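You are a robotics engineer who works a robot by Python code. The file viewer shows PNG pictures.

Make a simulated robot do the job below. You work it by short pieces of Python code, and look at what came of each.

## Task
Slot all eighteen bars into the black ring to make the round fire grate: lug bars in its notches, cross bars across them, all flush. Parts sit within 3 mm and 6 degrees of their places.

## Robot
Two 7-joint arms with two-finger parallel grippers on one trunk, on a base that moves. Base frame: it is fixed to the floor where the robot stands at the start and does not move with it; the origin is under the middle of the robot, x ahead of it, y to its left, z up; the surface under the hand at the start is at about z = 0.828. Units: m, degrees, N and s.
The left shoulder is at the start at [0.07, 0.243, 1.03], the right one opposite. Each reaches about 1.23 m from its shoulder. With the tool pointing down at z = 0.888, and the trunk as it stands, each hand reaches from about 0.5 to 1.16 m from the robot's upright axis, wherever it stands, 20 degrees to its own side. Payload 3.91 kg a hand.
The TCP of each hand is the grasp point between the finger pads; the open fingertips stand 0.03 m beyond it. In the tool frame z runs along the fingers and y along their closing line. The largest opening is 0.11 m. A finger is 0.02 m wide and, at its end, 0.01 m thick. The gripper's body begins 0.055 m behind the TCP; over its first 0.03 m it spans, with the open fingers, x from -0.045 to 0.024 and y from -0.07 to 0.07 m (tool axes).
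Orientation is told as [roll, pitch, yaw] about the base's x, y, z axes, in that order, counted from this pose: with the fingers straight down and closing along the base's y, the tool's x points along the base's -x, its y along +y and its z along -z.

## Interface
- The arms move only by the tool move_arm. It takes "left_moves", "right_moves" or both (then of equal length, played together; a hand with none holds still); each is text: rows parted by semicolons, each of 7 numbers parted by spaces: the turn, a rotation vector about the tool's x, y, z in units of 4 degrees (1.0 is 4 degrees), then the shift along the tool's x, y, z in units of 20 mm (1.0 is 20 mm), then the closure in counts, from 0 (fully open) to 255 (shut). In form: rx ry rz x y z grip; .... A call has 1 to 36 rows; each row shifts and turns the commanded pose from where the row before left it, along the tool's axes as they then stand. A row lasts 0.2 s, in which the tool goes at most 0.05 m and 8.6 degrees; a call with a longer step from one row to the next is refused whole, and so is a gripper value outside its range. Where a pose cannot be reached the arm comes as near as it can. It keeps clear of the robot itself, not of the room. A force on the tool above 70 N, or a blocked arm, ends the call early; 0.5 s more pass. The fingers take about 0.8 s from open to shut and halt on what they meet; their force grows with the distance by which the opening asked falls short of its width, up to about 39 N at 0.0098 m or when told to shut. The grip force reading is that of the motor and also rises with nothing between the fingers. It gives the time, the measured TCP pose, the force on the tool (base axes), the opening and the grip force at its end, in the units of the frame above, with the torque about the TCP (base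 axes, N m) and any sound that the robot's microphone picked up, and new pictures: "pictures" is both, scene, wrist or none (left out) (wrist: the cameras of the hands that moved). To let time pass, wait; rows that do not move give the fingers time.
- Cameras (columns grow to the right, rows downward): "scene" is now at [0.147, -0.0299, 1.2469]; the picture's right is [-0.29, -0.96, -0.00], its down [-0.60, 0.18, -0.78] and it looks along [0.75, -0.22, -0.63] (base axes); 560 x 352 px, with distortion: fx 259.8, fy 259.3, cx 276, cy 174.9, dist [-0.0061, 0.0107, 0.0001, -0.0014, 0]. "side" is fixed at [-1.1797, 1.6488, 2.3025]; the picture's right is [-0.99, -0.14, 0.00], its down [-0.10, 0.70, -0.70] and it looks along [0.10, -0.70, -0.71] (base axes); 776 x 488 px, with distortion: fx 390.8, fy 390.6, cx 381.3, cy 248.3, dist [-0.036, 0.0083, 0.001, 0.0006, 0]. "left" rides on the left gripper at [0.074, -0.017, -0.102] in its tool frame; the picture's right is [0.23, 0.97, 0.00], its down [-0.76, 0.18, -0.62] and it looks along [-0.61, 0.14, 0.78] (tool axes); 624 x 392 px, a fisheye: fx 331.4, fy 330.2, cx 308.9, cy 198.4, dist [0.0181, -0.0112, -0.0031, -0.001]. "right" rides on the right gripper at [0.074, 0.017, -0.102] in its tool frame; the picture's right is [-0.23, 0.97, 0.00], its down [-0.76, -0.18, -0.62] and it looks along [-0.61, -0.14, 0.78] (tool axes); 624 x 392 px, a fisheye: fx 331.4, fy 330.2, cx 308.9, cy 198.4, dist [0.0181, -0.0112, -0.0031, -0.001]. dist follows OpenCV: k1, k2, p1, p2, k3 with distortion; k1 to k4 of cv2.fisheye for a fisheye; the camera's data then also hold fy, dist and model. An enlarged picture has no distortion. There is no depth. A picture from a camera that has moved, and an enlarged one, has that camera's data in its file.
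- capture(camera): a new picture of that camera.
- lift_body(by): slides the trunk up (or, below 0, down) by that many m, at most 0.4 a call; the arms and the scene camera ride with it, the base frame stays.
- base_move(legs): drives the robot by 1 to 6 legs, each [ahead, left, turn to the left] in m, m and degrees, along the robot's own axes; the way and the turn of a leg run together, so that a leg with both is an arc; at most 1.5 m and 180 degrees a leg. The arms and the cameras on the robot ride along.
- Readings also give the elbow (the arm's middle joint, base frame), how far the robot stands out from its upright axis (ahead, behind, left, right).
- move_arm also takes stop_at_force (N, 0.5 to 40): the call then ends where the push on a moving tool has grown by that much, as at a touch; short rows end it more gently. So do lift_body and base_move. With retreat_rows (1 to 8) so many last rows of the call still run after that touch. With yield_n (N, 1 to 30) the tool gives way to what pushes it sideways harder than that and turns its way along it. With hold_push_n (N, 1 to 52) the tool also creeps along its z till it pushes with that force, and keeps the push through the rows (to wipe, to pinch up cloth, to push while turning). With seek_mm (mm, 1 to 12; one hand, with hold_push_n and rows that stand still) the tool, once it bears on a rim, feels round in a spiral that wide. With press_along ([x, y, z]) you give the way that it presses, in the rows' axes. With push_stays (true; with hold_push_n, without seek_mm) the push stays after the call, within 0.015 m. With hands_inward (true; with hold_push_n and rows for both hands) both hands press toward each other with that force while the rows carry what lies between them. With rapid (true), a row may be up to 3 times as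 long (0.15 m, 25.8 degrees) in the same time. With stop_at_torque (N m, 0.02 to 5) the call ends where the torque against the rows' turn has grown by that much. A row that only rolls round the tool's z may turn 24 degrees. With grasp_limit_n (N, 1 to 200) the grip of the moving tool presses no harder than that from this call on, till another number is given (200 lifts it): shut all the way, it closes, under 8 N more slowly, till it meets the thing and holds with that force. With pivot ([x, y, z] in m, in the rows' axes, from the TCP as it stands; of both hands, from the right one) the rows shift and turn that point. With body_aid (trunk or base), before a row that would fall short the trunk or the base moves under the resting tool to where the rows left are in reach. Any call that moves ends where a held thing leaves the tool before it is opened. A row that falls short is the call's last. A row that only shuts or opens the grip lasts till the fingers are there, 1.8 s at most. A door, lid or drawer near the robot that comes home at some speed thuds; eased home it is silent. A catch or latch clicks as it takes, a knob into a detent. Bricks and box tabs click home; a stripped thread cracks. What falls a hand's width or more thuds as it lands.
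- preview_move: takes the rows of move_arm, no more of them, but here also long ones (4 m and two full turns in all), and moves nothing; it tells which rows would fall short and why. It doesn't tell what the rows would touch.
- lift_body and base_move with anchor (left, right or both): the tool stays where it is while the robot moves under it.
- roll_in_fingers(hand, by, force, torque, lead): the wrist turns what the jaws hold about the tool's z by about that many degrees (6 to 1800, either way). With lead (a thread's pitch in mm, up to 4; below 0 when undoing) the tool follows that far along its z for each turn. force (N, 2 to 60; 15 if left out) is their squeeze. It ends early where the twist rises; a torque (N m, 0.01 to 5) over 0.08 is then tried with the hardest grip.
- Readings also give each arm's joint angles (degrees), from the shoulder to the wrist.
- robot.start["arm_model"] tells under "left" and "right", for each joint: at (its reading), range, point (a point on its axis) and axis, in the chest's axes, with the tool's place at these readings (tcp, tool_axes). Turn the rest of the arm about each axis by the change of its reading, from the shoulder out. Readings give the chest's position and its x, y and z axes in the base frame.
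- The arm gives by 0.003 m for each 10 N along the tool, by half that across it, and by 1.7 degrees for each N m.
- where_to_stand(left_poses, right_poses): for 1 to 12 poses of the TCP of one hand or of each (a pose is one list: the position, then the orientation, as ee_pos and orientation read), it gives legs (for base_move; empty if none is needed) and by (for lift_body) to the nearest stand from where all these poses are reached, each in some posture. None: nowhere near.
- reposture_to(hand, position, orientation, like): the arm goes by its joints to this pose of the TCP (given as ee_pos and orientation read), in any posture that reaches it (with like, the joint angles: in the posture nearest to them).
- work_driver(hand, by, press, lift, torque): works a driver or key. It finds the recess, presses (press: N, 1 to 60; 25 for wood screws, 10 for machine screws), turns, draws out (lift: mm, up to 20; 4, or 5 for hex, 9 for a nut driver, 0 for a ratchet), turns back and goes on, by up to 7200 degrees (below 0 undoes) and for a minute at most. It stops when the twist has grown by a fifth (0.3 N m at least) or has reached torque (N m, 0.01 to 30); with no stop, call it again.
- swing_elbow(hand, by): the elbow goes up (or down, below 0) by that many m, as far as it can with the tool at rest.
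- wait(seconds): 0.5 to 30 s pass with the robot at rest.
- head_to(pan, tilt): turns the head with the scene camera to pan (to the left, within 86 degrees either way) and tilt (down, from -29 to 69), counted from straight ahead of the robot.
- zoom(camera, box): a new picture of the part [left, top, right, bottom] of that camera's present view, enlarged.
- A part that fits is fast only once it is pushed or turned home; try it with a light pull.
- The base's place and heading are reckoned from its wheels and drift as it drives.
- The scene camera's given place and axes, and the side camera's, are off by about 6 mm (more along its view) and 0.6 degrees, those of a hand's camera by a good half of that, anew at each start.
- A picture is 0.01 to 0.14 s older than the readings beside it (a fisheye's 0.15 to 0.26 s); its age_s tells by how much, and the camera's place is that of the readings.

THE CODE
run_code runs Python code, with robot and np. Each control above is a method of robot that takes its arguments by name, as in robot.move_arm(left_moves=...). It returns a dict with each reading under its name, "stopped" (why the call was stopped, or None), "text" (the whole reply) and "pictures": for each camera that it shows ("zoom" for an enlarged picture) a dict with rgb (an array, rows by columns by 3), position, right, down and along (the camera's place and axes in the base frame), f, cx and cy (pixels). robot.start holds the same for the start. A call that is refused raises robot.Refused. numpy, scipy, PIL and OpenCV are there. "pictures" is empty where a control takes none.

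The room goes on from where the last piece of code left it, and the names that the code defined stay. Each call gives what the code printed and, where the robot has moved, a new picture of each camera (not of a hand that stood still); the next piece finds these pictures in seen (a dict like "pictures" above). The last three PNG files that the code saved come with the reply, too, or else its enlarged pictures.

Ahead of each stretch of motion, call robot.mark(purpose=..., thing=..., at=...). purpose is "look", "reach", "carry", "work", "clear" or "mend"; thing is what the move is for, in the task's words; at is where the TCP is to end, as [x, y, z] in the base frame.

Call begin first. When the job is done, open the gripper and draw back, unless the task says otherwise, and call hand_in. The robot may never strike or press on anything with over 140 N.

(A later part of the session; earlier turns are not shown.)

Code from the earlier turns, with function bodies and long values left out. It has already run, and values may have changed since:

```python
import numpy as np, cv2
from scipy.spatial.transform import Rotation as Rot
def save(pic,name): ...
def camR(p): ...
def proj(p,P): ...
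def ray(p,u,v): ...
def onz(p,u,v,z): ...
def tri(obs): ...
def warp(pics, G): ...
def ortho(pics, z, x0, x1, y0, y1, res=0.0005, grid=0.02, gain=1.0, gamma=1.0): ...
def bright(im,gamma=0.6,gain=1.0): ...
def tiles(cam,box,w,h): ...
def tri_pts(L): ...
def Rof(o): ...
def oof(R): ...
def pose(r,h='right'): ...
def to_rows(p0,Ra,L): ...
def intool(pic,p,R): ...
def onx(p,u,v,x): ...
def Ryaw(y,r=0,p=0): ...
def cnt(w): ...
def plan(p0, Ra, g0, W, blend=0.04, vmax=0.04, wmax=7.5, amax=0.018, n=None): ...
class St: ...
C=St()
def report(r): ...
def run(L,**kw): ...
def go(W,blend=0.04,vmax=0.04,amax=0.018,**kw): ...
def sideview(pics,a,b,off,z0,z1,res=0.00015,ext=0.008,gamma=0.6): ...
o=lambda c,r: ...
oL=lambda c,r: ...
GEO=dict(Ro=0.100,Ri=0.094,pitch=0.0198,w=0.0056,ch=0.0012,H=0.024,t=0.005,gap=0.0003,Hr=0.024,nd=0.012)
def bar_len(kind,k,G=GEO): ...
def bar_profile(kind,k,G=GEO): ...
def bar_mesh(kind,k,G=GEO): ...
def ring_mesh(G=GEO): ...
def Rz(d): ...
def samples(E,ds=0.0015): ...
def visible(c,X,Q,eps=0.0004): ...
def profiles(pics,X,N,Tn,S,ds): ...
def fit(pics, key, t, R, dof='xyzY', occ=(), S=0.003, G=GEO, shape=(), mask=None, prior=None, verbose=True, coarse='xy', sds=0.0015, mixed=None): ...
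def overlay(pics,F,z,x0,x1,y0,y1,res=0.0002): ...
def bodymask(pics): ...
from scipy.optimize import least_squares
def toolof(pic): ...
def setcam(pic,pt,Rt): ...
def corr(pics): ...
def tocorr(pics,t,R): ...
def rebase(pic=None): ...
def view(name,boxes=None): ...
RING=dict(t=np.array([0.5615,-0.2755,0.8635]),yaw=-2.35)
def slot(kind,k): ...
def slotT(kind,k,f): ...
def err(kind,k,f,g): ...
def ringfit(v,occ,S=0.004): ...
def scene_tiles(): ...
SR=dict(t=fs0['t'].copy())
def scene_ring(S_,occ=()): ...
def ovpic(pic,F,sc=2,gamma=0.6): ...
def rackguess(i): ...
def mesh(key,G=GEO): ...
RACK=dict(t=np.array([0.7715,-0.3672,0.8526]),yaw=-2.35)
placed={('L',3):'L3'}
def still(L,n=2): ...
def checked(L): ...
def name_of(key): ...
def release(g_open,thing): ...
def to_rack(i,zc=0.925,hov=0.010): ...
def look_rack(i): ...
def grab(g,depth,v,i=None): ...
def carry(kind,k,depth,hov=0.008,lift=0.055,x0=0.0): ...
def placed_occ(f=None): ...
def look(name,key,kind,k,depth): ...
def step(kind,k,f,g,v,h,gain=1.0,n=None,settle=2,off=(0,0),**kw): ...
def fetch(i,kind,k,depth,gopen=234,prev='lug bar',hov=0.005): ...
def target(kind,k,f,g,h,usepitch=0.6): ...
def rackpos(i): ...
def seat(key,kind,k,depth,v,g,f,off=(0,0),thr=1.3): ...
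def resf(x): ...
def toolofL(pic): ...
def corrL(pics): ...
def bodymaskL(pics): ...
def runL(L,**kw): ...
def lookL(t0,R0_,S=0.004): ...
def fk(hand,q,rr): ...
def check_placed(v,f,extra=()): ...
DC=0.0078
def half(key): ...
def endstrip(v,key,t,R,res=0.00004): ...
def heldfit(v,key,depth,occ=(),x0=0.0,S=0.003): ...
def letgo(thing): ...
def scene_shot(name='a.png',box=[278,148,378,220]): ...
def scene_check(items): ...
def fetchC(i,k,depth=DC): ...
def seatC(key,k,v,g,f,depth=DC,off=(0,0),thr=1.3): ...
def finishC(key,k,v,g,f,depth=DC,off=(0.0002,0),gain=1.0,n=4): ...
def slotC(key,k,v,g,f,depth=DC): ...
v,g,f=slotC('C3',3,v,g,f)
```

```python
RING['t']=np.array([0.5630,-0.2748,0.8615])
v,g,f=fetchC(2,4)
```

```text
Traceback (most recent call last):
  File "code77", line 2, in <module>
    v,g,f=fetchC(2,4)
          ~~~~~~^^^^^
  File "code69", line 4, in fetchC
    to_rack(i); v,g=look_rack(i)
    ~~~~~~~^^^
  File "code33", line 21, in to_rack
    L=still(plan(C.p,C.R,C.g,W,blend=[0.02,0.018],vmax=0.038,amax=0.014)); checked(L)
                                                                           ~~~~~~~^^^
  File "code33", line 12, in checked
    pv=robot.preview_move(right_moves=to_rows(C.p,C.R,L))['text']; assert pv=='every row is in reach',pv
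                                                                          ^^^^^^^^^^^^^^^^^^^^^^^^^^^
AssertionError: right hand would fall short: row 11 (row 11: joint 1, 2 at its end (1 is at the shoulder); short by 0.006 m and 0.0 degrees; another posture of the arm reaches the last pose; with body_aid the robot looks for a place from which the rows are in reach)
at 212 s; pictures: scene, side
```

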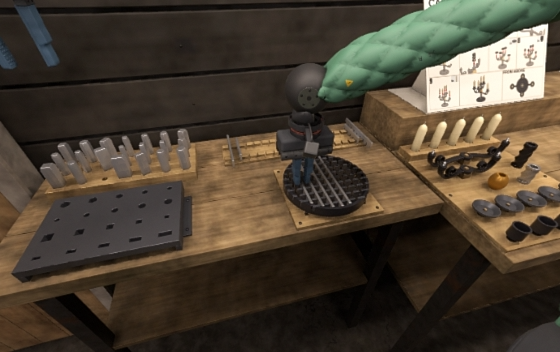

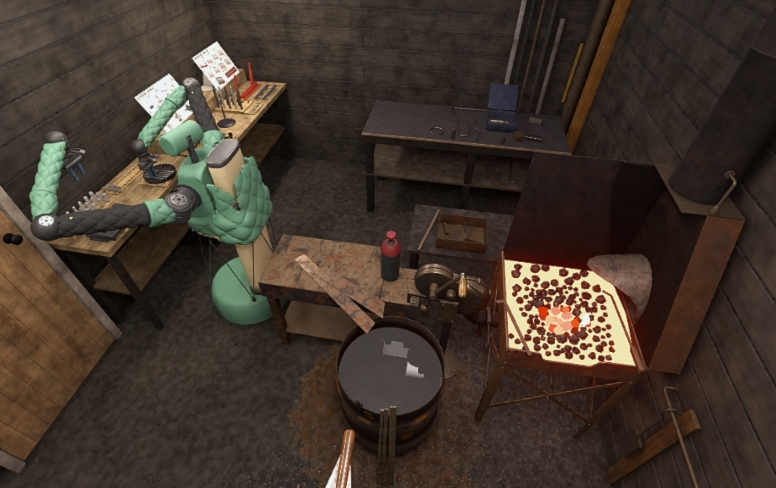

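```python
rr=C.last; qn=np.array(rr['right_joint angles']); M=robot.start['arm_model']['right']; lo,hi=np.array(M['range']).T
P_,R_=fk('right',qn,rr); offp=np.array(rr['right_ee_pos'])-P_[7]; print(offp,rr['chest position'])
def ik(T,Rt,dz=0,dy=0,marg=0,q0=qn):
    r2=dict(rr); r2['chest position']=np.array(rr['chest position'])+[0,dy,dz]
    def res(q):
        P_,R_=fk('right',q,r2); return np.r_[(P_[7]+offp-T)*1000,np.degrees(Rot.from_matrix(R_@Rt.T).as_rotvec())*3,(q-q0)*0.002]
    s=least_squares(res,np.clip(q0,lo+marg+.1,hi-marg-.1),bounds=(lo+marg,hi-marg)); return np.linalg.norm(s.fun[:3]).round(1),s.x.round(1),fk('right',s.x,r2)[0][3].round(2)
for dz,dy in ((0,0),(-0.05,0),(-0.1,0),(-0.15,0),(0.05,0),(0.1,0),(0,0.04),(0,0.06)):
    print(dz,dy,[ik(rackpos(i)+[0,0,0.022],Ryaw(-2.35),dz,dy,marg=1) for i in (1,)], ik(rackpos(1)+[0,0,0.075],Ryaw(-2.35),dz,dy,marg=1)[0])
print(robot.where_to_stand(right_poses=[list(rackpos(1)+[0,0,0.022])+[0,0,-2.35]])['text'])
```

```text
[ 0.00825996 -0.00347419 -0.00692514] [0.0082, 0.0002, 1.0314]
0 0 [(np.float64(16.8), array([ -65. ,  146. ,   61.7,  103.8,  -72.8,   66.7, -115.6]), array([ 0.5 , -0.51,  1.21]))] 10.6
-0.05 0 [(np.float64(10.9), array([ -65. ,  146. ,   66.7,  101.9,  -71.5,   73.8, -115.9]), array([ 0.5 , -0.51,  1.17]))] 7.3
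-0.1 0 [(np.float64(7.4), array([ -65. ,  146. ,   71.7,  100. ,  -70.4,   80.2, -116.2]), array([ 0.5 , -0.51,  1.12]))] 6.2
-0.15 0 [(np.float64(6.2), array([ -65. ,  146. ,   76.6,   98. ,  -69.6,   85.9, -116.4]), array([ 0.5 , -0.51,  1.07]))] 7.3
0.05 0 [(np.float64(25.6), array([ -65. ,  146. ,   56.6,  105.5,  -74.5,   59.1, -115.2]), array([ 0.5 , -0.52,  1.26]))] 16.3
0.1 0 [(np.float64(38.0), array([ -65. ,  146. ,   51.6,  107.2,  -76.4,   51.2, -114.5]), array([ 0.5 , -0.52,  1.31]))] 25.0
0 0.04 [(np.float64(1.3), array([ -65. ,  146. ,   60.6,  101.6,  -71.9,   71.6, -118.3]), array([ 0.5 , -0.47,  1.21]))] 0.0
0 0.06 [(np.float64(0.0), array([ -61.9,  146. ,   56. ,  101.8,  -69.5,   69.4, -120.6]), array([ 0.49, -0.46,  1.23]))] 0.0
legs: []
by: 0.0
at 212 s; pictures: scene, side
```

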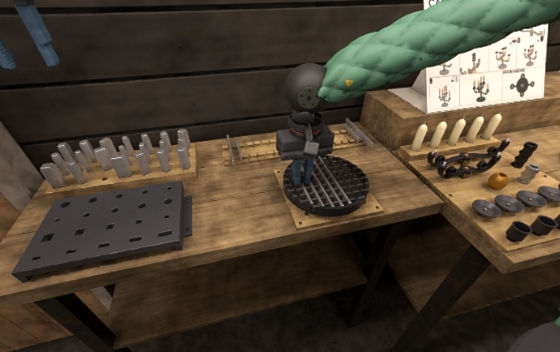

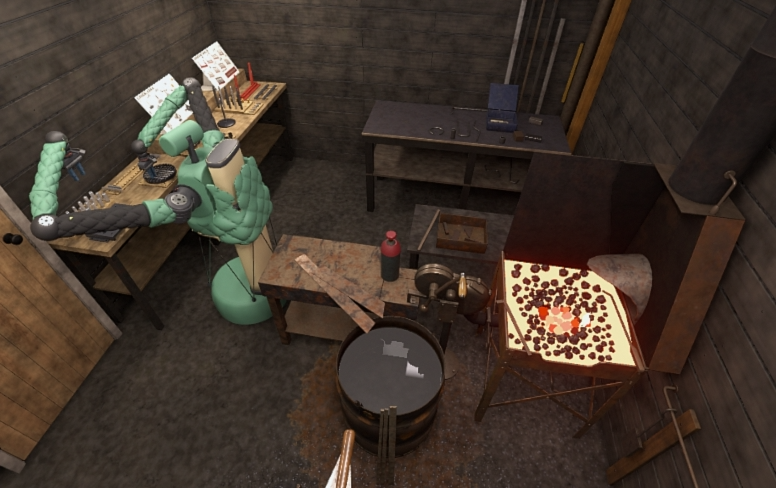

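```python
to_rack(17); v,g=look_rack(17)
zs=robot.zoom(camera='scene',box=[335,65,435,160])['pictures']['zoom']; save(cv2.resize(bright(zs),None,fx=2,fy=2,interpolation=cv2.INTER_CUBIC),'a.png')
zb=robot.zoom(camera='right',box=[0,0,220,330])['pictures']['zoom']; save(bright(zb),'b.png')
save(overlay(v['cp'],[g],0.8526,0.68,0.86,-0.52,-0.40),'c.png')
```

```text
t 215.8 stop None pos [ 0.7685 -0.464   0.8927] ori [0.4, 0.2, -2.1] meas-cmd [-0.1 -0.3  0.2] [0.41 0.18 0.25] F [-0.9, -0.3, -0.6] T [-0.01, 0.0, -0.02] open 0.0131 gf 0.1 {'left_mean force': [0.02, 0.21, -0.24], 'right_mean force': [0.16, 0.15, -0.05]}
15 [-48.4, 123.6, 39.5, 100.1, -70.3, 72.9, -147.1]
cam-tool - cmd [ 0.7   1.44 -0.64] [0.35 0.25 0.24]
C4 t [ 770.19 -462.97  852.5 ] rpy [ 0.    0.   -2.32] moved [ 0.68 -0.04  0.  ] n 267 inl 0.81 med 0.036 {} sd {'x': 0.06, 'y': 0.01, 'Y': 0.02}
  vs rack model [1.61 0.75 0.  ]  bar - tool [  0.91  -0.7  -39.36]
at 216 s; pictures: scene, right, side, a.png, b.png, c.png
```

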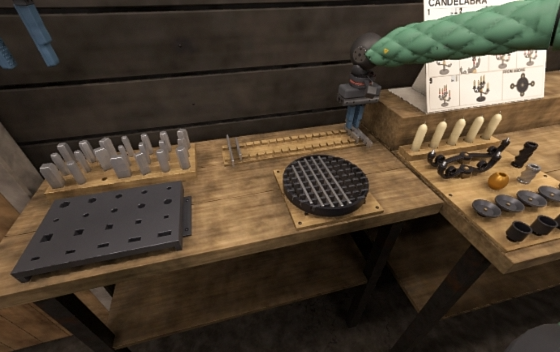

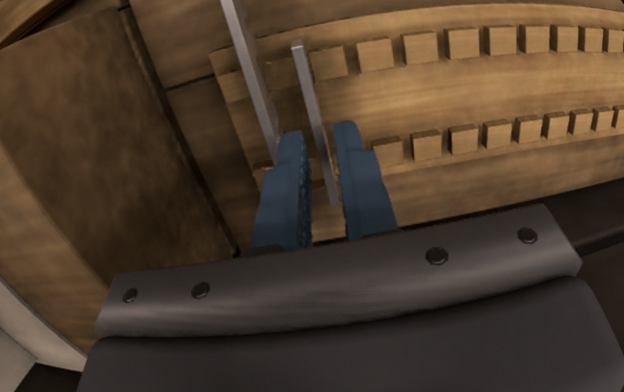

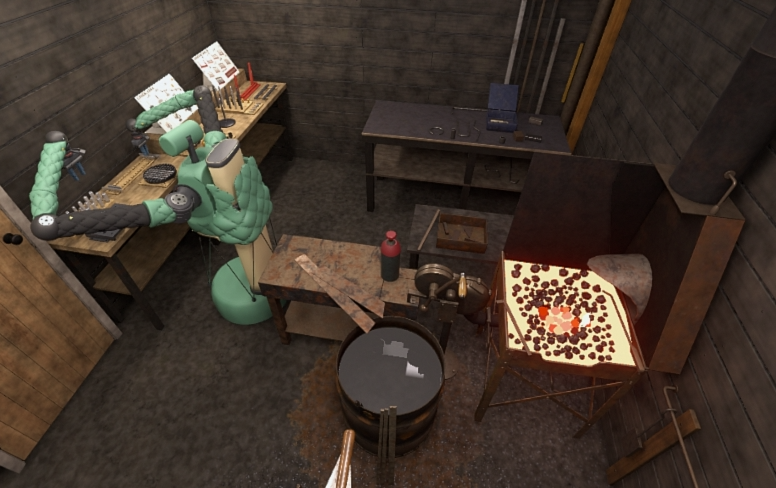

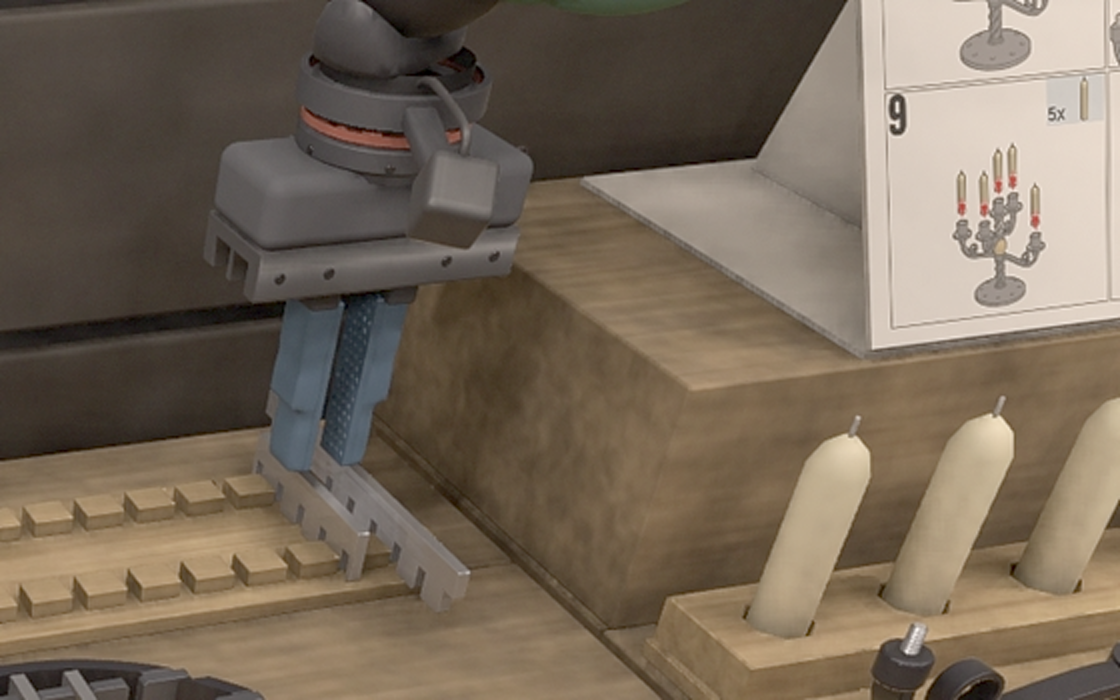

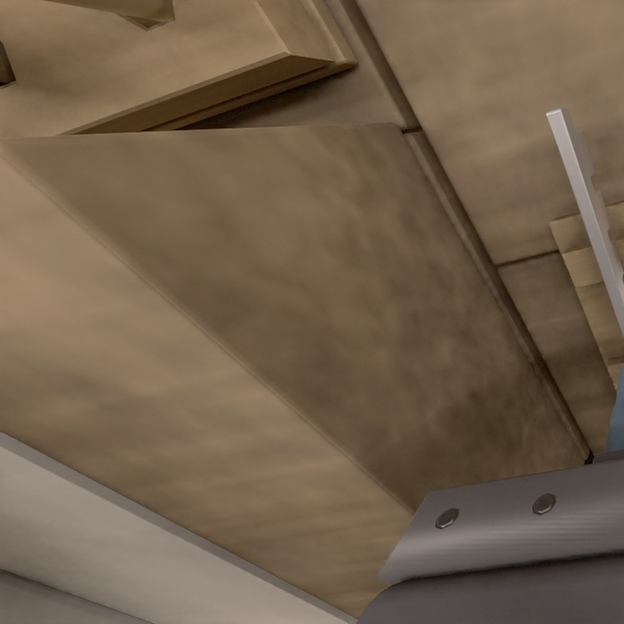

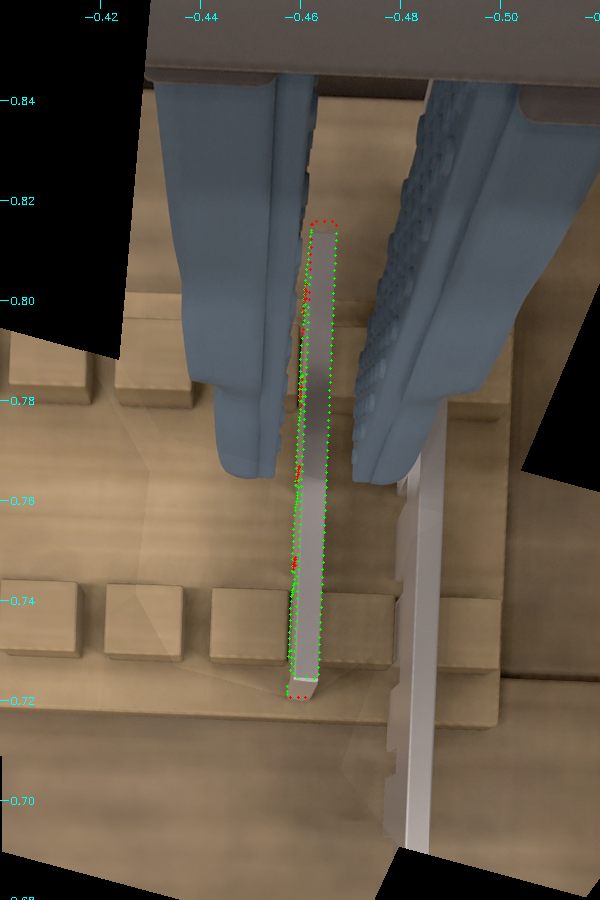

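```python
zbc=corr([zb])[0]; zsc=dict(zs); zsc['position']=zs['position']+(RING['t']-np.array([0.5674,-0.2747,0.8567]))
print('top',tri([(zsc,345,194),(zbc,0,143)]),'bottom',tri([(zsc,305,314),(zbc,400,124)]))
Xt=tri([(zsc,345,194),(zbc,0,143)])[0]
for (u_,v_) in ((200,325),(400,497)): print('edge',onz(zbc,u_,v_,Xt[2]).round(4))
for (u_,v_) in ((490,268),(585,450)): print('base',onz(zbc,u_,v_,0.821).round(4))
zt=intool(zbc,*v['tool']); print('rail corners',onx(zt,428,492,0.024).round(4),onx(zt,380,575,0.024).round(4),onz(zt,428,492,-0.055).round(4))
g2=fit(v['cp'],'C4',g['t'],g['R'],dof='xyzY',coarse='xz',S=0.003,mask=bodymask(v['cp']),sds=0.0006)
```

```text
top (array([ 0.67160726, -0.55112818,  0.92721222]), [0.38, 0.38]) bottom (array([ 0.67155599, -0.55081397,  0.81983852]), [0.75, 0.75])
edge [ 0.7035 -0.5529  0.9272]
edge [ 0.7643 -0.5542  0.9272]
base [ 0.7301 -0.5468  0.821 ]
base [ 0.8596 -0.5535  0.821 ]
rail corners [ 0.024  -0.0537 -0.0566] [ 0.024  -0.0529 -0.0744] [ 0.0223 -0.056  -0.055 ]
C4 t [ 769.41 -462.9   852.93] rpy [ 0.    0.   -2.32] moved [-0.78  0.07  0.43] n 668 inl 0.83 med 0.036 {} sd {'x': 0.06, 'y': 0.01, 'z': 0.19, 'Y': 0.01}
at 216 s; pictures: none, as the robot has not moved
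```

```python
g['t']=np.array([0.7698,g['t'][1],0.8526])
grab(g,DC,v,17); carry('C',-4,DC,hov=0.006,lift=0.05)
v,g,f=look('pC-4','C4','C',-4,DC)
save(bright(v['pics'][0]),'a.png')
```

```text
t 217.3 stop None pos [ 0.7692 -0.4632  0.8772] ori [-0.1, 0.0, -2.5] meas-cmd [-0.6 -0.2  2.4] [-0.1   0.   -0.18] F [-0.2, -0.7, 1.2] T [0.0, -0.01, 0.03] open 0.0039 gf 39.6 {}
t 220.2 stop None pos [ 0.5546 -0.3549  0.9134] ori [0.3, -0.5, -2.0] meas-cmd [-5.1 -0.9  0.1] [ 0.28 -0.51  0.35] F [-0.4, 1.4, 0.0] T [0.01, 0.0, 0.02] open 0.0039 gf 38.9 {'left_mean force': [-0.06, -0.16, -0.31], 'right_mean force': [0.17, -0.1, -0.83]}
14 [-34.4, 113.7, 36.6, 131.7, -76.0, 76.4, -123.8]
cam-tool - cmd [-2.86 -0.4  -1.06] [ 0.16 -0.37  0.24]
  in tool [ 0.8   0.15 22.2 ]
ring t [ 562.02 -275.4   861.6 ] rpy [-0.06 -0.09 -2.25] moved [-0.    0.    0.01] n 864 inl 0.77 med 0.052 {} sd {'x': 0.01, 'y': 0.01, 'z': 0.02, 'R': 0.02, 'P': 0.02, 'Y': 0.01}
  bar vs slot: along -2.64 across 0.31 up 28.34  rpy [ 0.23 -0.27  0.14]
at 220 s; pictures: scene, right, side, end.png, a.png
```

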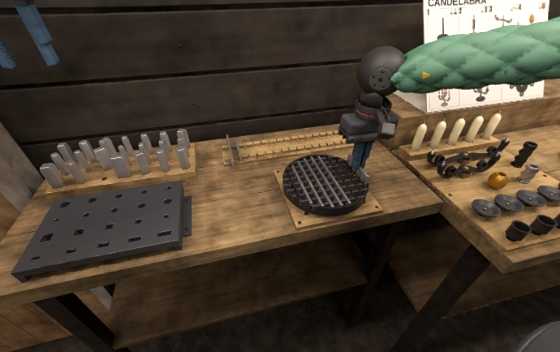

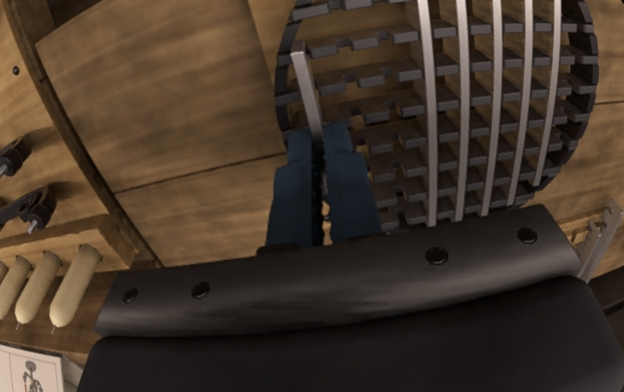

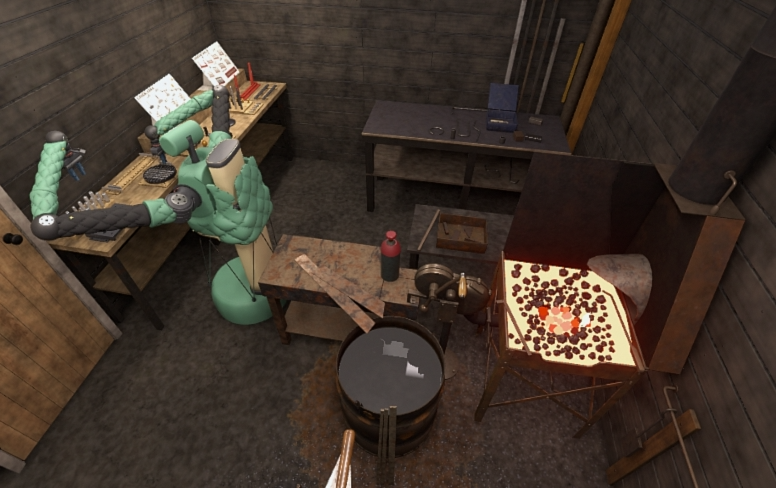

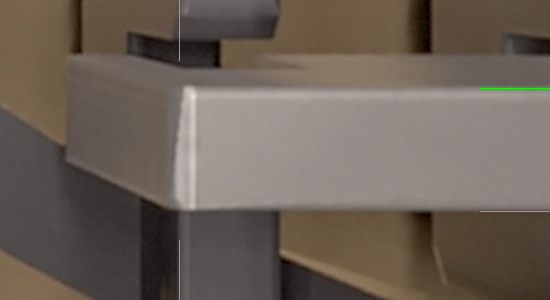

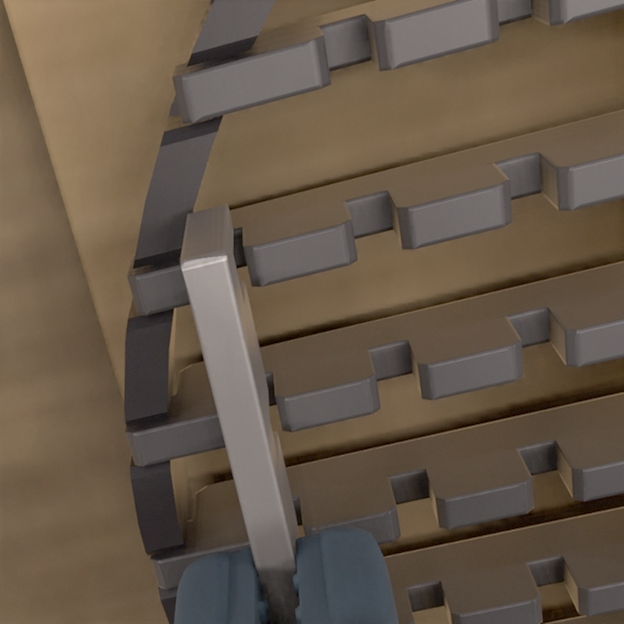

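```python
v,g,f=slotC('C4',-4,v,g,f)
```

```text
cmd delta [ 2.34 -0.11 -3.76] [-0.19  0.24 -0.12]
t 221.1 stop None pos [ 0.5583 -0.3572  0.9109] ori [-0.2, -0.3, -2.1] meas-cmd [-0.9 -2.7  2.4] [-0.18 -0.16  0.13] F [0.2, 0.0, 0.1] T [-0.01, 0.0, 0.01] open 0.0039 gf 38.8 {'left_mean force': [-0.11, 0.36, -0.31], 'right_mean force': [-0.3, -0.17, -0.34]}
[-34.8, 114.3, 36.5, 131.3, -76.1, 76.2, -123.8]
cam-tool - cmd [ 1.27 -0.75  1.82] [-0.2  -0.03  0.07]
  in tool [ 0.8   0.15 22.2 ]
ring t [ 563.09 -276.36  862.67] rpy [-0.09 -0.02 -2.35] moved [ 0. -0.  0.] n 927 inl 0.77 med 0.054 {} sd {'x': 0.01, 'y': 0.01, 'z': 0.02, 'R': 0.02, 'P': 0.02, 'Y': 0.01}
  bar vs slot: along -0.08 across 0.34 up 25.30  rpy [-0.14 -0.15  0.19]
cmd delta [  0.11  -0.18 -11.3 ] [ 0.12  0.12 -0.15]
t 222.3 stop None pos [ 0.5578 -0.356   0.899 ] ori [0.0, -0.3, -2.5] meas-cmd [-2.8 -0.5  0. ] [ 0.1  -0.26 -0.19] F [1.1, -0.2, -0.5] T [0.0, 0.0, 0.04] open 0.0039 gf 39.0 {'left_mean force': [-0.1, -0.26, 0.1], 'right_mean force': [-0.14, -0.08, -0.86]}
[-35.6, 114.3, 35.9, 131.4, -77.0, 75.2, -123.4]
cam-tool - cmd [ 0.33 -0.01 -3.05] [ 0.04 -0.04 -0.21]
  in tool [ 0.8   0.15 22.2 ]
ring t [ 563.55 -276.34  858.96] rpy [-0.07  0.05 -2.46] moved [-0.01  0.   -0.02] n 639 inl 0.82 med 0.045 {} sd {'x': 0.01, 'y': 0.01, 'z': 0.02, 'R': 0.02, 'P': 0.02, 'Y': 0.01}
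  bar vs slot: along 0.00 across 0.22 up 14.69  rpy [-0.01 -0.14 -0.06]
cmd delta [ 0.24 -0.14 -6.99] [0.01 0.14 0.06]
t 223.9 stop None pos [ 0.5595 -0.3555  0.8919] ori [0.0, -0.3, -2.5] meas-cmd [-1.7  0.1  3. ] [ 0.05 -0.35 -0.04] F [0.9, -0.5, 0.6] T [-0.03, 0.0, -0.01] open 0.0039 gf 39.0 {'left_mean force': [0.31, 0.07, 0.65], 'right_mean force': [0.59, -0.37, 0.75]}
[-36.2, 114.5, 35.6, 131.5, -77.7, 74.5, -123.1]
cam-tool - cmd [-0.93  0.69  1.11] [-0.06 -0.14 -0.04]
  in tool [ 0.8   0.15 22.2 ]
ring t [ 562.71 -276.31  860.39] rpy [-0.07  0.03 -2.43] moved [ 0. -0. -0.] n 641 inl 0.78 med 0.042 {} sd {'x': 0.01, 'y': 0.01, 'z': 0.02, 'R': 0.02, 'P': 0.03, 'Y': 0.01}
  bar vs slot: along 0.11 across 0.74 up 7.37  rpy [-0.05 -0.12 -0.08]
t 224.7 stop None pos [ 0.5598 -0.3554  0.8919] ori [0.1, 0.2, -2.4] meas-cmd [-0.4 -0.5  1.8] [0.23 0.29 0.1 ] F [0.1, 1.1, 2.7] T [-0.02, -0.01, 0.0] open 0.0129 gf 0.0 {'left_mean force': [-0.31, 0.18, 0.05], 'right_mean force': [-0.04, 0.0, 1.41]}
ring t [ 567.35 -274.73  856.64] rpy [-0.17  0.14 -2.32] moved [-0.    0.    0.01] n 1138 inl 0.63 med 0.093 {} sd {'x': 0.04, 'y': 0.02, 'z': 0.04, 'R': 0.01, 'P': 0.01, 'Y': 0.01}
  bar vs slot: along 0.00 across 0.00 up -0.39  rpy [ 0.   -0.45  0.  ]
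SEATED C -4
at 225 s; pictures: scene, right, side, end.png, a.png
```

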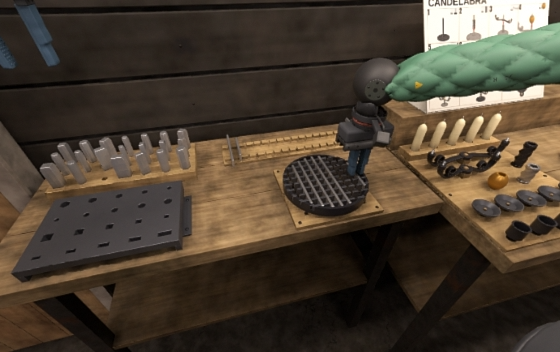

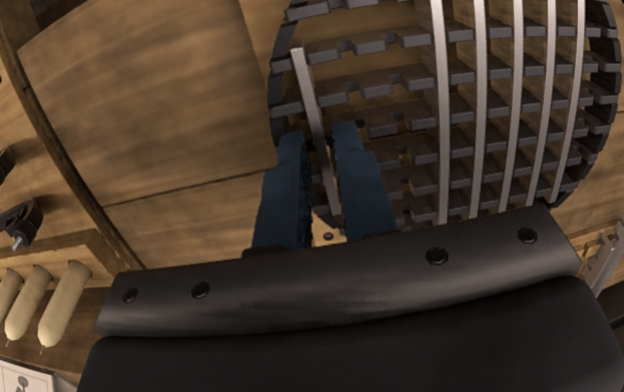

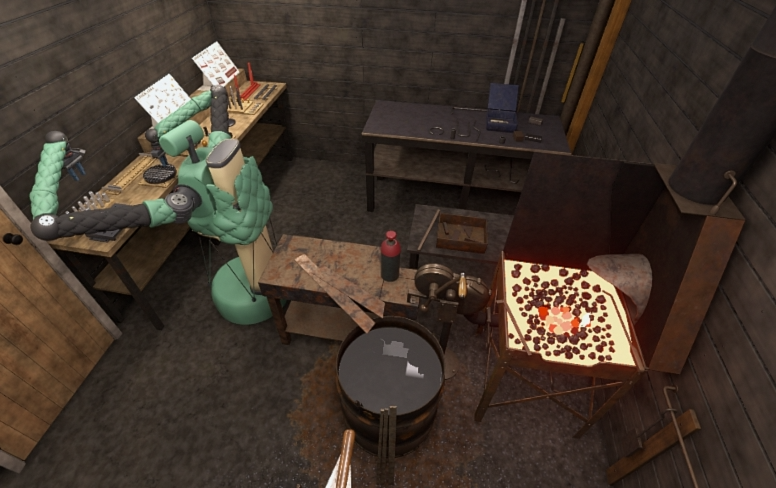

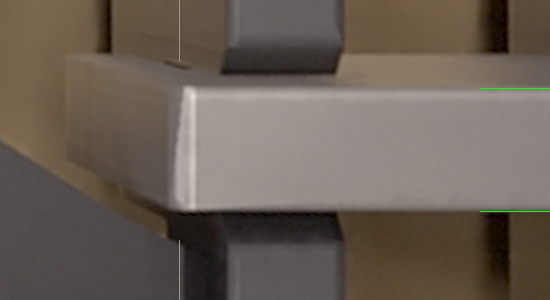

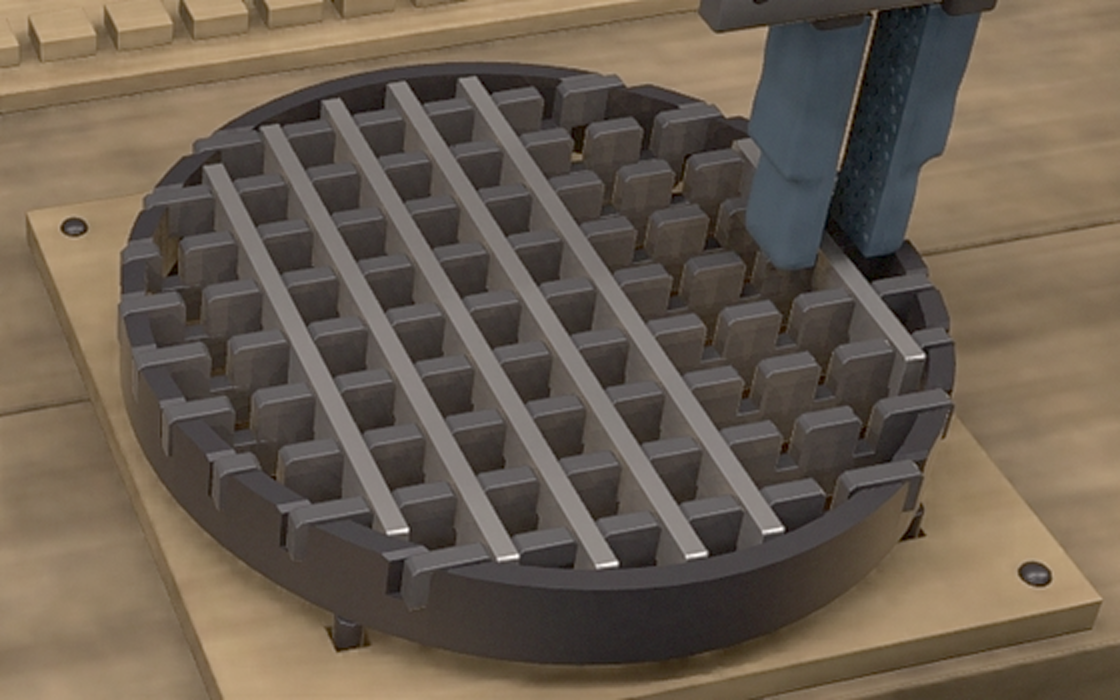

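```python
v,g,f=fetchC(18,-2,depth=0.0074)
```

```text
t 227.5 stop None pos [ 0.768  -0.4881  0.894 ] ori [0.2, 0.1, -2.4] meas-cmd [ 0.4 -0.5  1.5] [ 0.2   0.09 -0.05] F [-0.7, 0.6, 0.0] T [-0.03, -0.03, -0.02] open 0.013 gf 0.1 {'left_mean force': [0.34, -0.44, -0.25], 'right_mean force': [0.13, -0.06, -0.42]}
13 [-47.6, 122.2, 38.6, 99.0, -70.7, 73.5, -148.9]
cam-tool - cmd [1.54 0.67 2.13] [ 0.04  0.05 -0.06]
C2 t [ 769.48 -486.71  852.5 ] rpy [ 0.    0.   -2.33] moved [0. 0. 0.] n 333 inl 0.88 med 0.037 {} sd {'x': 0.15, 'y': 0.01, 'Y': 0.01}
  vs rack model [1.88 0.89 0.  ]  bar - tool [  0.34   0.22 -42.13]
t 229.2 stop None pos [ 0.7675 -0.486   0.8729] ori [0.3, 0.0, -2.3] meas-cmd [-2.   0.7 -2.2] [ 0.3  -0.01  0.03] F [-0.6, 0.0, -0.5] T [-0.03, 0.04, 0.02] open 0.0043 gf 38.7 {}
t 232.5 stop None pos [ 0.5559 -0.3163  0.9128] ori [0.1, 0.0, -2.3] meas-cmd [-5.5 -1.9 -0.9] [ 0.1  -0.    0.05] F [0.0, -1.0, -1.6] T [-0.01, 0.04, -0.02] open 0.0043 gf 38.9 {'left_mean force': [0.06, 0.17, 0.06], 'right_mean force': [0.01, -0.2, -1.63]}
15 [-36.5, 119.3, 38.1, 132.3, -74.3, 72.7, -119.6]
cam-tool - cmd [-3.01 -0.77 -0.43] [ 0.03  0.02 -0.09]
  in tool [ 1.    0.15 22.6 ]
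ring t [ 562.49 -275.95  862.18] rpy [-0.04  0.07 -2.4 ] moved [ 0. -0. -0.] n 979 inl 0.80 med 0.051 {} sd {'x': 0.01, 'y': 0.02, 'z': 0.01, 'R': 0.02, 'P': 0.02, 'Y': 0.01}
  bar vs slot: along -3.51 across 0.41 up 28.45  rpy [ 0.07 -0.05 -0.04]
at 232 s; pictures: scene, right, side, end.png
```

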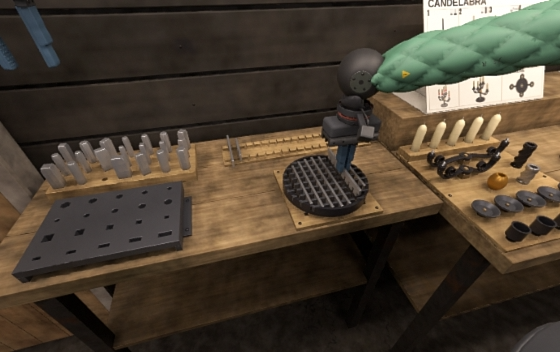

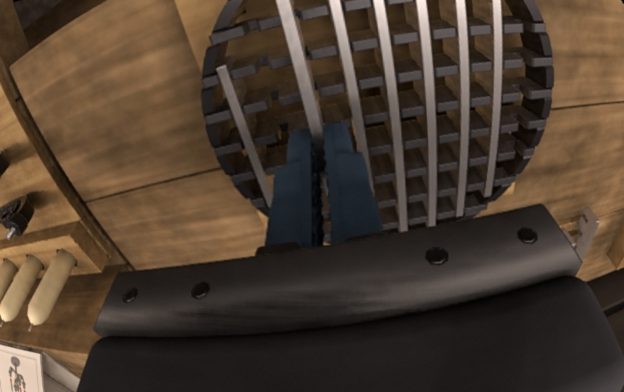

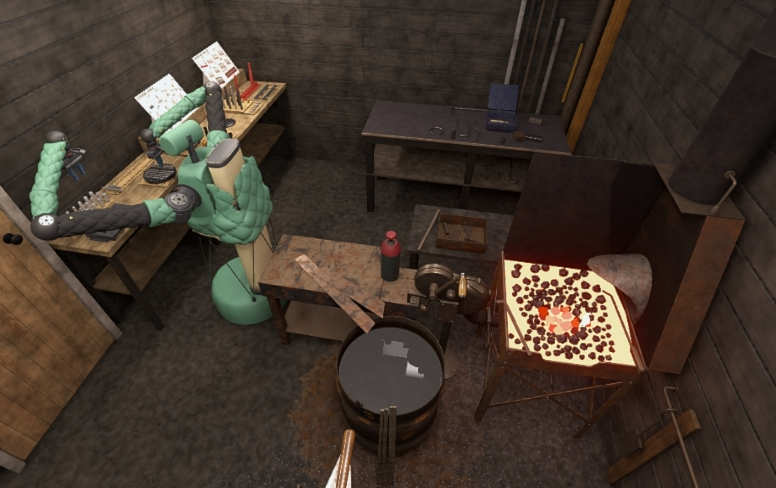

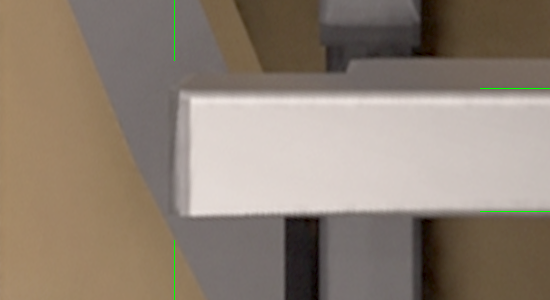

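```python
g=heldfit(v,'C2',0.0084); v['err']=err('C',-2,f,g)
step('C',-2,f,g,v,GEO['H']+0.0015,gain=0.95,off=(0,0.0002)); v,g,f=look('a','C2','C',-2,0.0084)
v,g,f=slotC('C2',-2,v,g,f,depth=0.0084)
```

```text
in tool [ 0.96  0.15 21.6 ]
  bar vs slot: along -3.47 across 0.41 up 29.45  rpy [ 0.07 -0.05 -0.04]
cmd delta [ 3.3  -0.31 -4.36] [-0.07  0.05  0.04]
t 233.3 stop None pos [ 0.5614 -0.317   0.9088] ori [0.2, -0.2, -2.5] meas-cmd [-0.3 -1.5 -0.1] [ 0.23 -0.28 -0.1 ] F [-0.2, -0.3, -0.7] T [0.01, 0.02, -0.01] open 0.0043 gf 39.0 {'left_mean force': [0.04, 0.34, 0.19], 'right_mean force': [0.29, -0.12, -1.27]}
[-37.0, 119.5, 37.9, 131.9, -74.6, 72.2, -119.8]
cam-tool - cmd [ 1.67  0.04 -1.11] [ 0.05 -0.14  0.01]
  in tool [ 0.96  0.15 21.6 ]
ring t [ 563.11 -275.16  861.43] rpy [-0.1  -0.03 -2.34] moved [-0.  0. -0.] n 951 inl 0.82 med 0.048 {} sd {'x': 0.01, 'y': 0.02, 'z': 0.01, 'R': 0.02, 'P': 0.02, 'Y': 0.01}
  bar vs slot: along 0.96 across -0.50 up 24.68  rpy [ 0.11 -0.04 -0.05]
cmd delta [ -0.73   0.61 -10.69] [-0.09  0.03  0.04]
t 234.5 stop None pos [ 0.5604 -0.3159  0.897 ] ori [0.2, -0.1, -2.3] meas-cmd [-2.2 -1.1 -0.1] [ 0.27 -0.07  0.05] F [-0.4, 0.5, -1.3] T [0.03, -0.01, -0.01] open 0.0043 gf 38.9 {'left_mean force': [0.19, 0.06, -0.22], 'right_mean force': [0.33, 0.11, -0.9]}
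[-38.4, 119.3, 38.1, 132.3, -76.0, 71.7, -119.2]
cam-tool - cmd [-2.29 -1.58 -0.41] [0.06 0.05 0.01]
  in tool [ 0.96  0.15 21.6 ]
ring t [ 561.87 -276.98  860.55] rpy [-0.1   0.07 -2.33] moved [-0.   -0.   -0.01] n 858 inl 0.78 med 0.047 {} sd {'x': 0.01, 'y': 0.02, 'z': 0.01, 'R': 0.02, 'P': 0.02, 'Y': 0.01}
  bar vs slot: along -0.92 across 0.29 up 14.47  rpy [ 0.09 -0.06 -0.01]
cmd delta [ 1.13 -0.21 -6.17] [-0.09  0.06  0.01]
t 236.1 stop None pos [ 0.5615 -0.3153  0.892 ] ori [-0.2, 0.1, -2.2] meas-cmd [0.1 1.3 1.5] [-0.1   0.04  0.13] F [-0.7, 1.5, -1.4] T [0.04, 0.03, 0.02] open 0.0043 gf 39.5 {'left_mean force': [0.2, 0.02, 0.03], 'right_mean force': [-0.68, 0.54, -0.91]}
[-39.0, 119.7, 37.8, 132.1, -76.4, 71.4, -119.1]
cam-tool - cmd [2.48 1.91 0.65] [-0.28  0.14 -0.12]
  in tool [ 0.96  0.15 21.6 ]
ring t [ 563.8  -275.16  861.28] rpy [-0.12 -0.04 -2.49] moved [-0. -0. -0.] n 819 inl 0.83 med 0.041 {} sd {'x': 0.01, 'y': 0.02, 'z': 0.01, 'R': 0.02, 'P': 0.02, 'Y': 0.01}
  bar vs slot: along 0.82 across 0.10 up 8.20  rpy [-0.27  0.24  0.04]
t 237.5 stop None pos [ 0.5616 -0.3155  0.8918] ori [-0.1, 0.1, -2.2] meas-cmd [-2.3 -0.8  0.6] [ 0.29 -0.11  0.25] F [0.5, 0.2, 0.8] T [0.03, 0.01, -0.02] open 0.0134 gf 0.5 {'left_mean force': [0.16, -0.02, 0.04], 'right_mean force': [-0.29, 0.37, 0.77]}
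ring t [ 567.34 -274.74  856.68] rpy [-0.16  0.14 -2.33] moved [ 0.   -0.   -0.01] n 1115 inl 0.65 med 0.085 {} sd {'x': 0.04, 'y': 0.02, 'z': 0.04, 'R': 0.01, 'P': 0.01, 'Y': 0.02}
  bar vs slot: along 0.00 across 0.00 up -0.41  rpy [0.   0.22 0.  ]
SEATED C -2
at 238 s; pictures: scene, right, side, end.png, a.png
```

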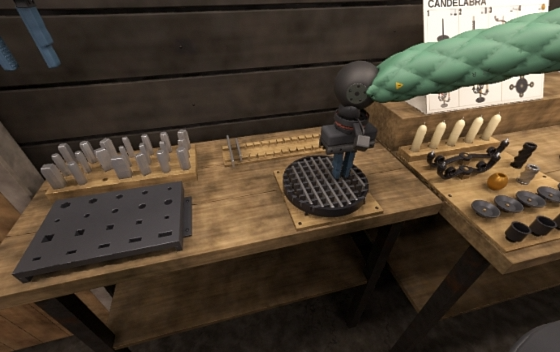

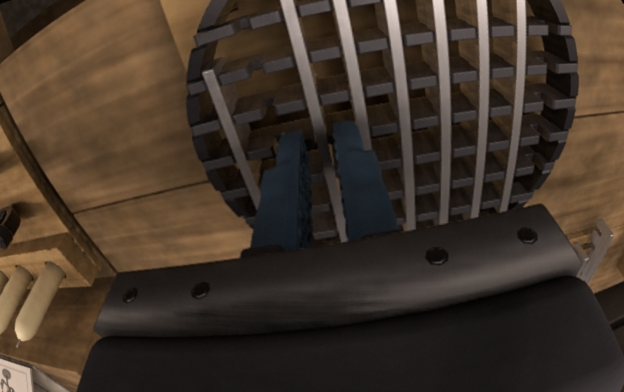

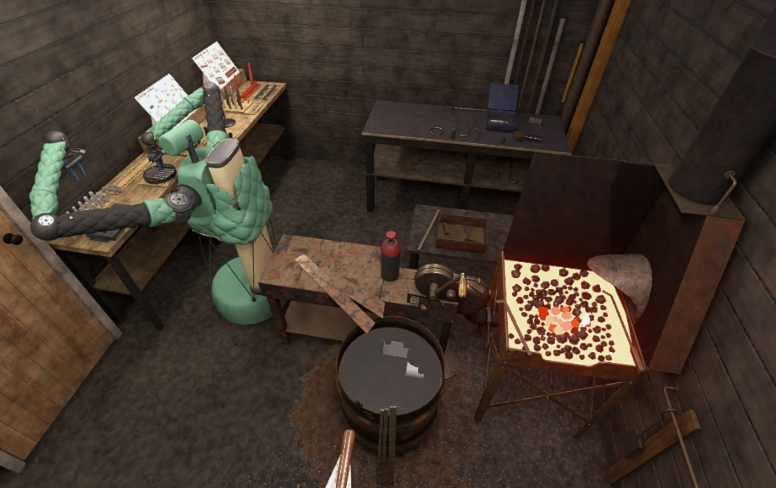

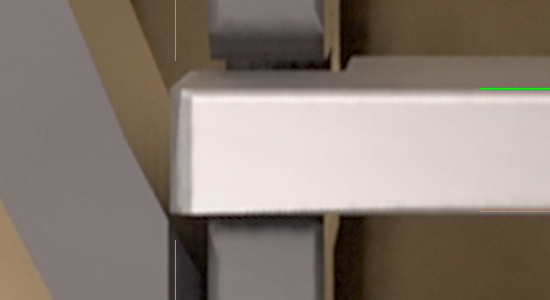

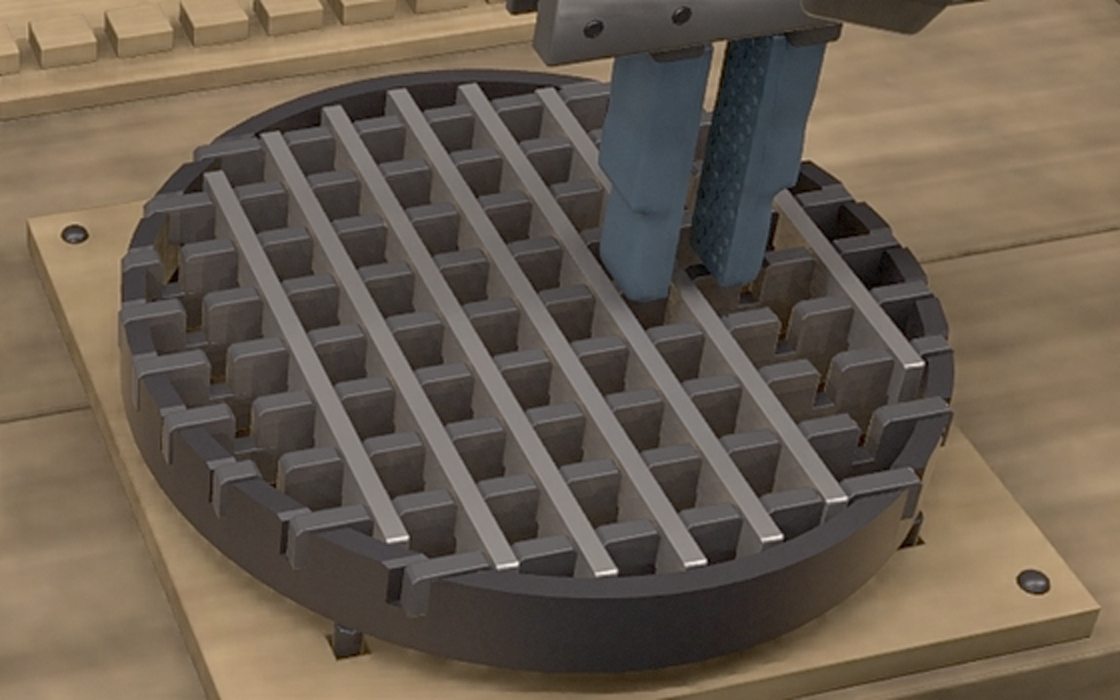

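```python
rebase(); A=7.0
T=Rz(-A)@(rackpos(2)+[0,0,0.0]); T[2]=0.93
L=plan(C.p,C.R,C.g,[(np.r_[C.p[:2],0.93],C.R,C.g),(T,Ryaw(RACK['yaw']-A),C.g)],blend=0.022,vmax=0.038,amax=0.014); checked(L)
robot.mark(purpose='reach',thing='cross bar',at=(rackpos(2)+[0,0,0.022]).round(4).tolist())
r=run(L,pictures='none')
r=robot.base_move(legs=[[0,0,A]]); C.last=r; print(r['text'])
sc=r['pictures']['scene']; uv=proj(sc,np.array([0.5674,-0.2747,0.85])); print(uv)
def scene_tiles():
    uv=proj(robot.capture(camera='scene')['pictures']['scene'],SR['t']-[0,0,0.008]).round().astype(int)
    return tiles('scene',[uv[0]-54,uv[1]-42,uv[0]+54,uv[1]+42],94,59)
S_=scene_tiles(); occ=[(key,)+slotT(kd,k,dict(t=SR['t'],R=Rz(-2.3))) for (kd,k),key in placed.items()]
fs=fit(S_,'ring',SR['t'],Rz(-2.3),dof='xyY',coarse='xy',S=0.012,occ=occ); fs=fit(S_,'ring',fs['t'],fs['R'],dof='xyzRPY',coarse='xyY',S=0.002,occ=occ)
save(overlay(S_,[fs],0.857,0.44,0.70,-0.40,-0.15,res=0.0003),'a.png')
```

```text
t 240.5 stop None pos [ 0.7607 -0.1989  0.9334] ori [0.2, -0.5, -9.1] meas-cmd [-3.9  1.3  3.4] [ 0.12 -0.53  0.25] F [0.2, 0.4, -0.1] T [-0.01, 0.01, 0.03] open 0.0132 gf 0.0 {}
t: 241.9
left_ee_pos: [0.5906, 0.2738, 1.1711]
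left_orientation: [-0.1, 0.2, 7.0]
left_force: [-0.1, 0.3, -0.1]
left_ft_torque: [0.0, 0.04, 0.02]
left_opening: 0.0413
left_gripper_force: 0.1
left_joint angles: [115.4, 49.4, -81.8, 113.2, -63.1, 107.5, -110.7]
left_elbow: [0.332, 0.6752, 1.201]
right_ee_pos: [0.7802, -0.1062, 0.9317]
right_orientation: [0.2, -0.5, -2.2]
right_force: [0.3, 0.0, 1.2]
right_ft_torque: [0.01, 0.0, 0.03]
right_opening: 0.0132
right_gripper_force: 0.1
right_joint angles: [-50.4, 142.8, 47.3, 105.8, -63.7, 67.6, -119.1]
right_elbow: [0.4914, -0.4909, 1.2969]
trunk travel left (down, up): [-0.477, 0.463]
robot x, y, heading: [-0.0042, -0.0007, 7.0]
stands out: [0.824, 0.27, 0.715, 0.645]
chest position: [0.0101, 0.0019, 1.0308]
chest axes: [[0.9928, 0.1195, -0.0092], [-0.1195, 0.9928, -0.0009], [0.009, 0.002, 1.0]]
head pan, tilt: [-16.7, 38.4]
stops so far: 1
[357.96206133 185.23331016]
ring t [ 567.14 -274.66  856.86] rpy [ 0.   0.  -2.4] moved [-0.52  0.14  0.  ] n 1195 inl 0.51 med 0.121 {} sd {'x': 0.01, 'y': 0.01, 'Y': 0.01}
ring t [ 567.05 -274.51  856.99] rpy [-0.18  0.13 -2.4 ] moved [-0.09  0.15  0.13] n 1199 inl 0.68 med 0.080 {} sd {'x': 0.04, 'y': 0.03, 'z': 0.04, 'R': 0.01, 'P': 0.01, 'Y': 0.01}
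at 242 s; pictures: scene, right, left, side, a.png
```

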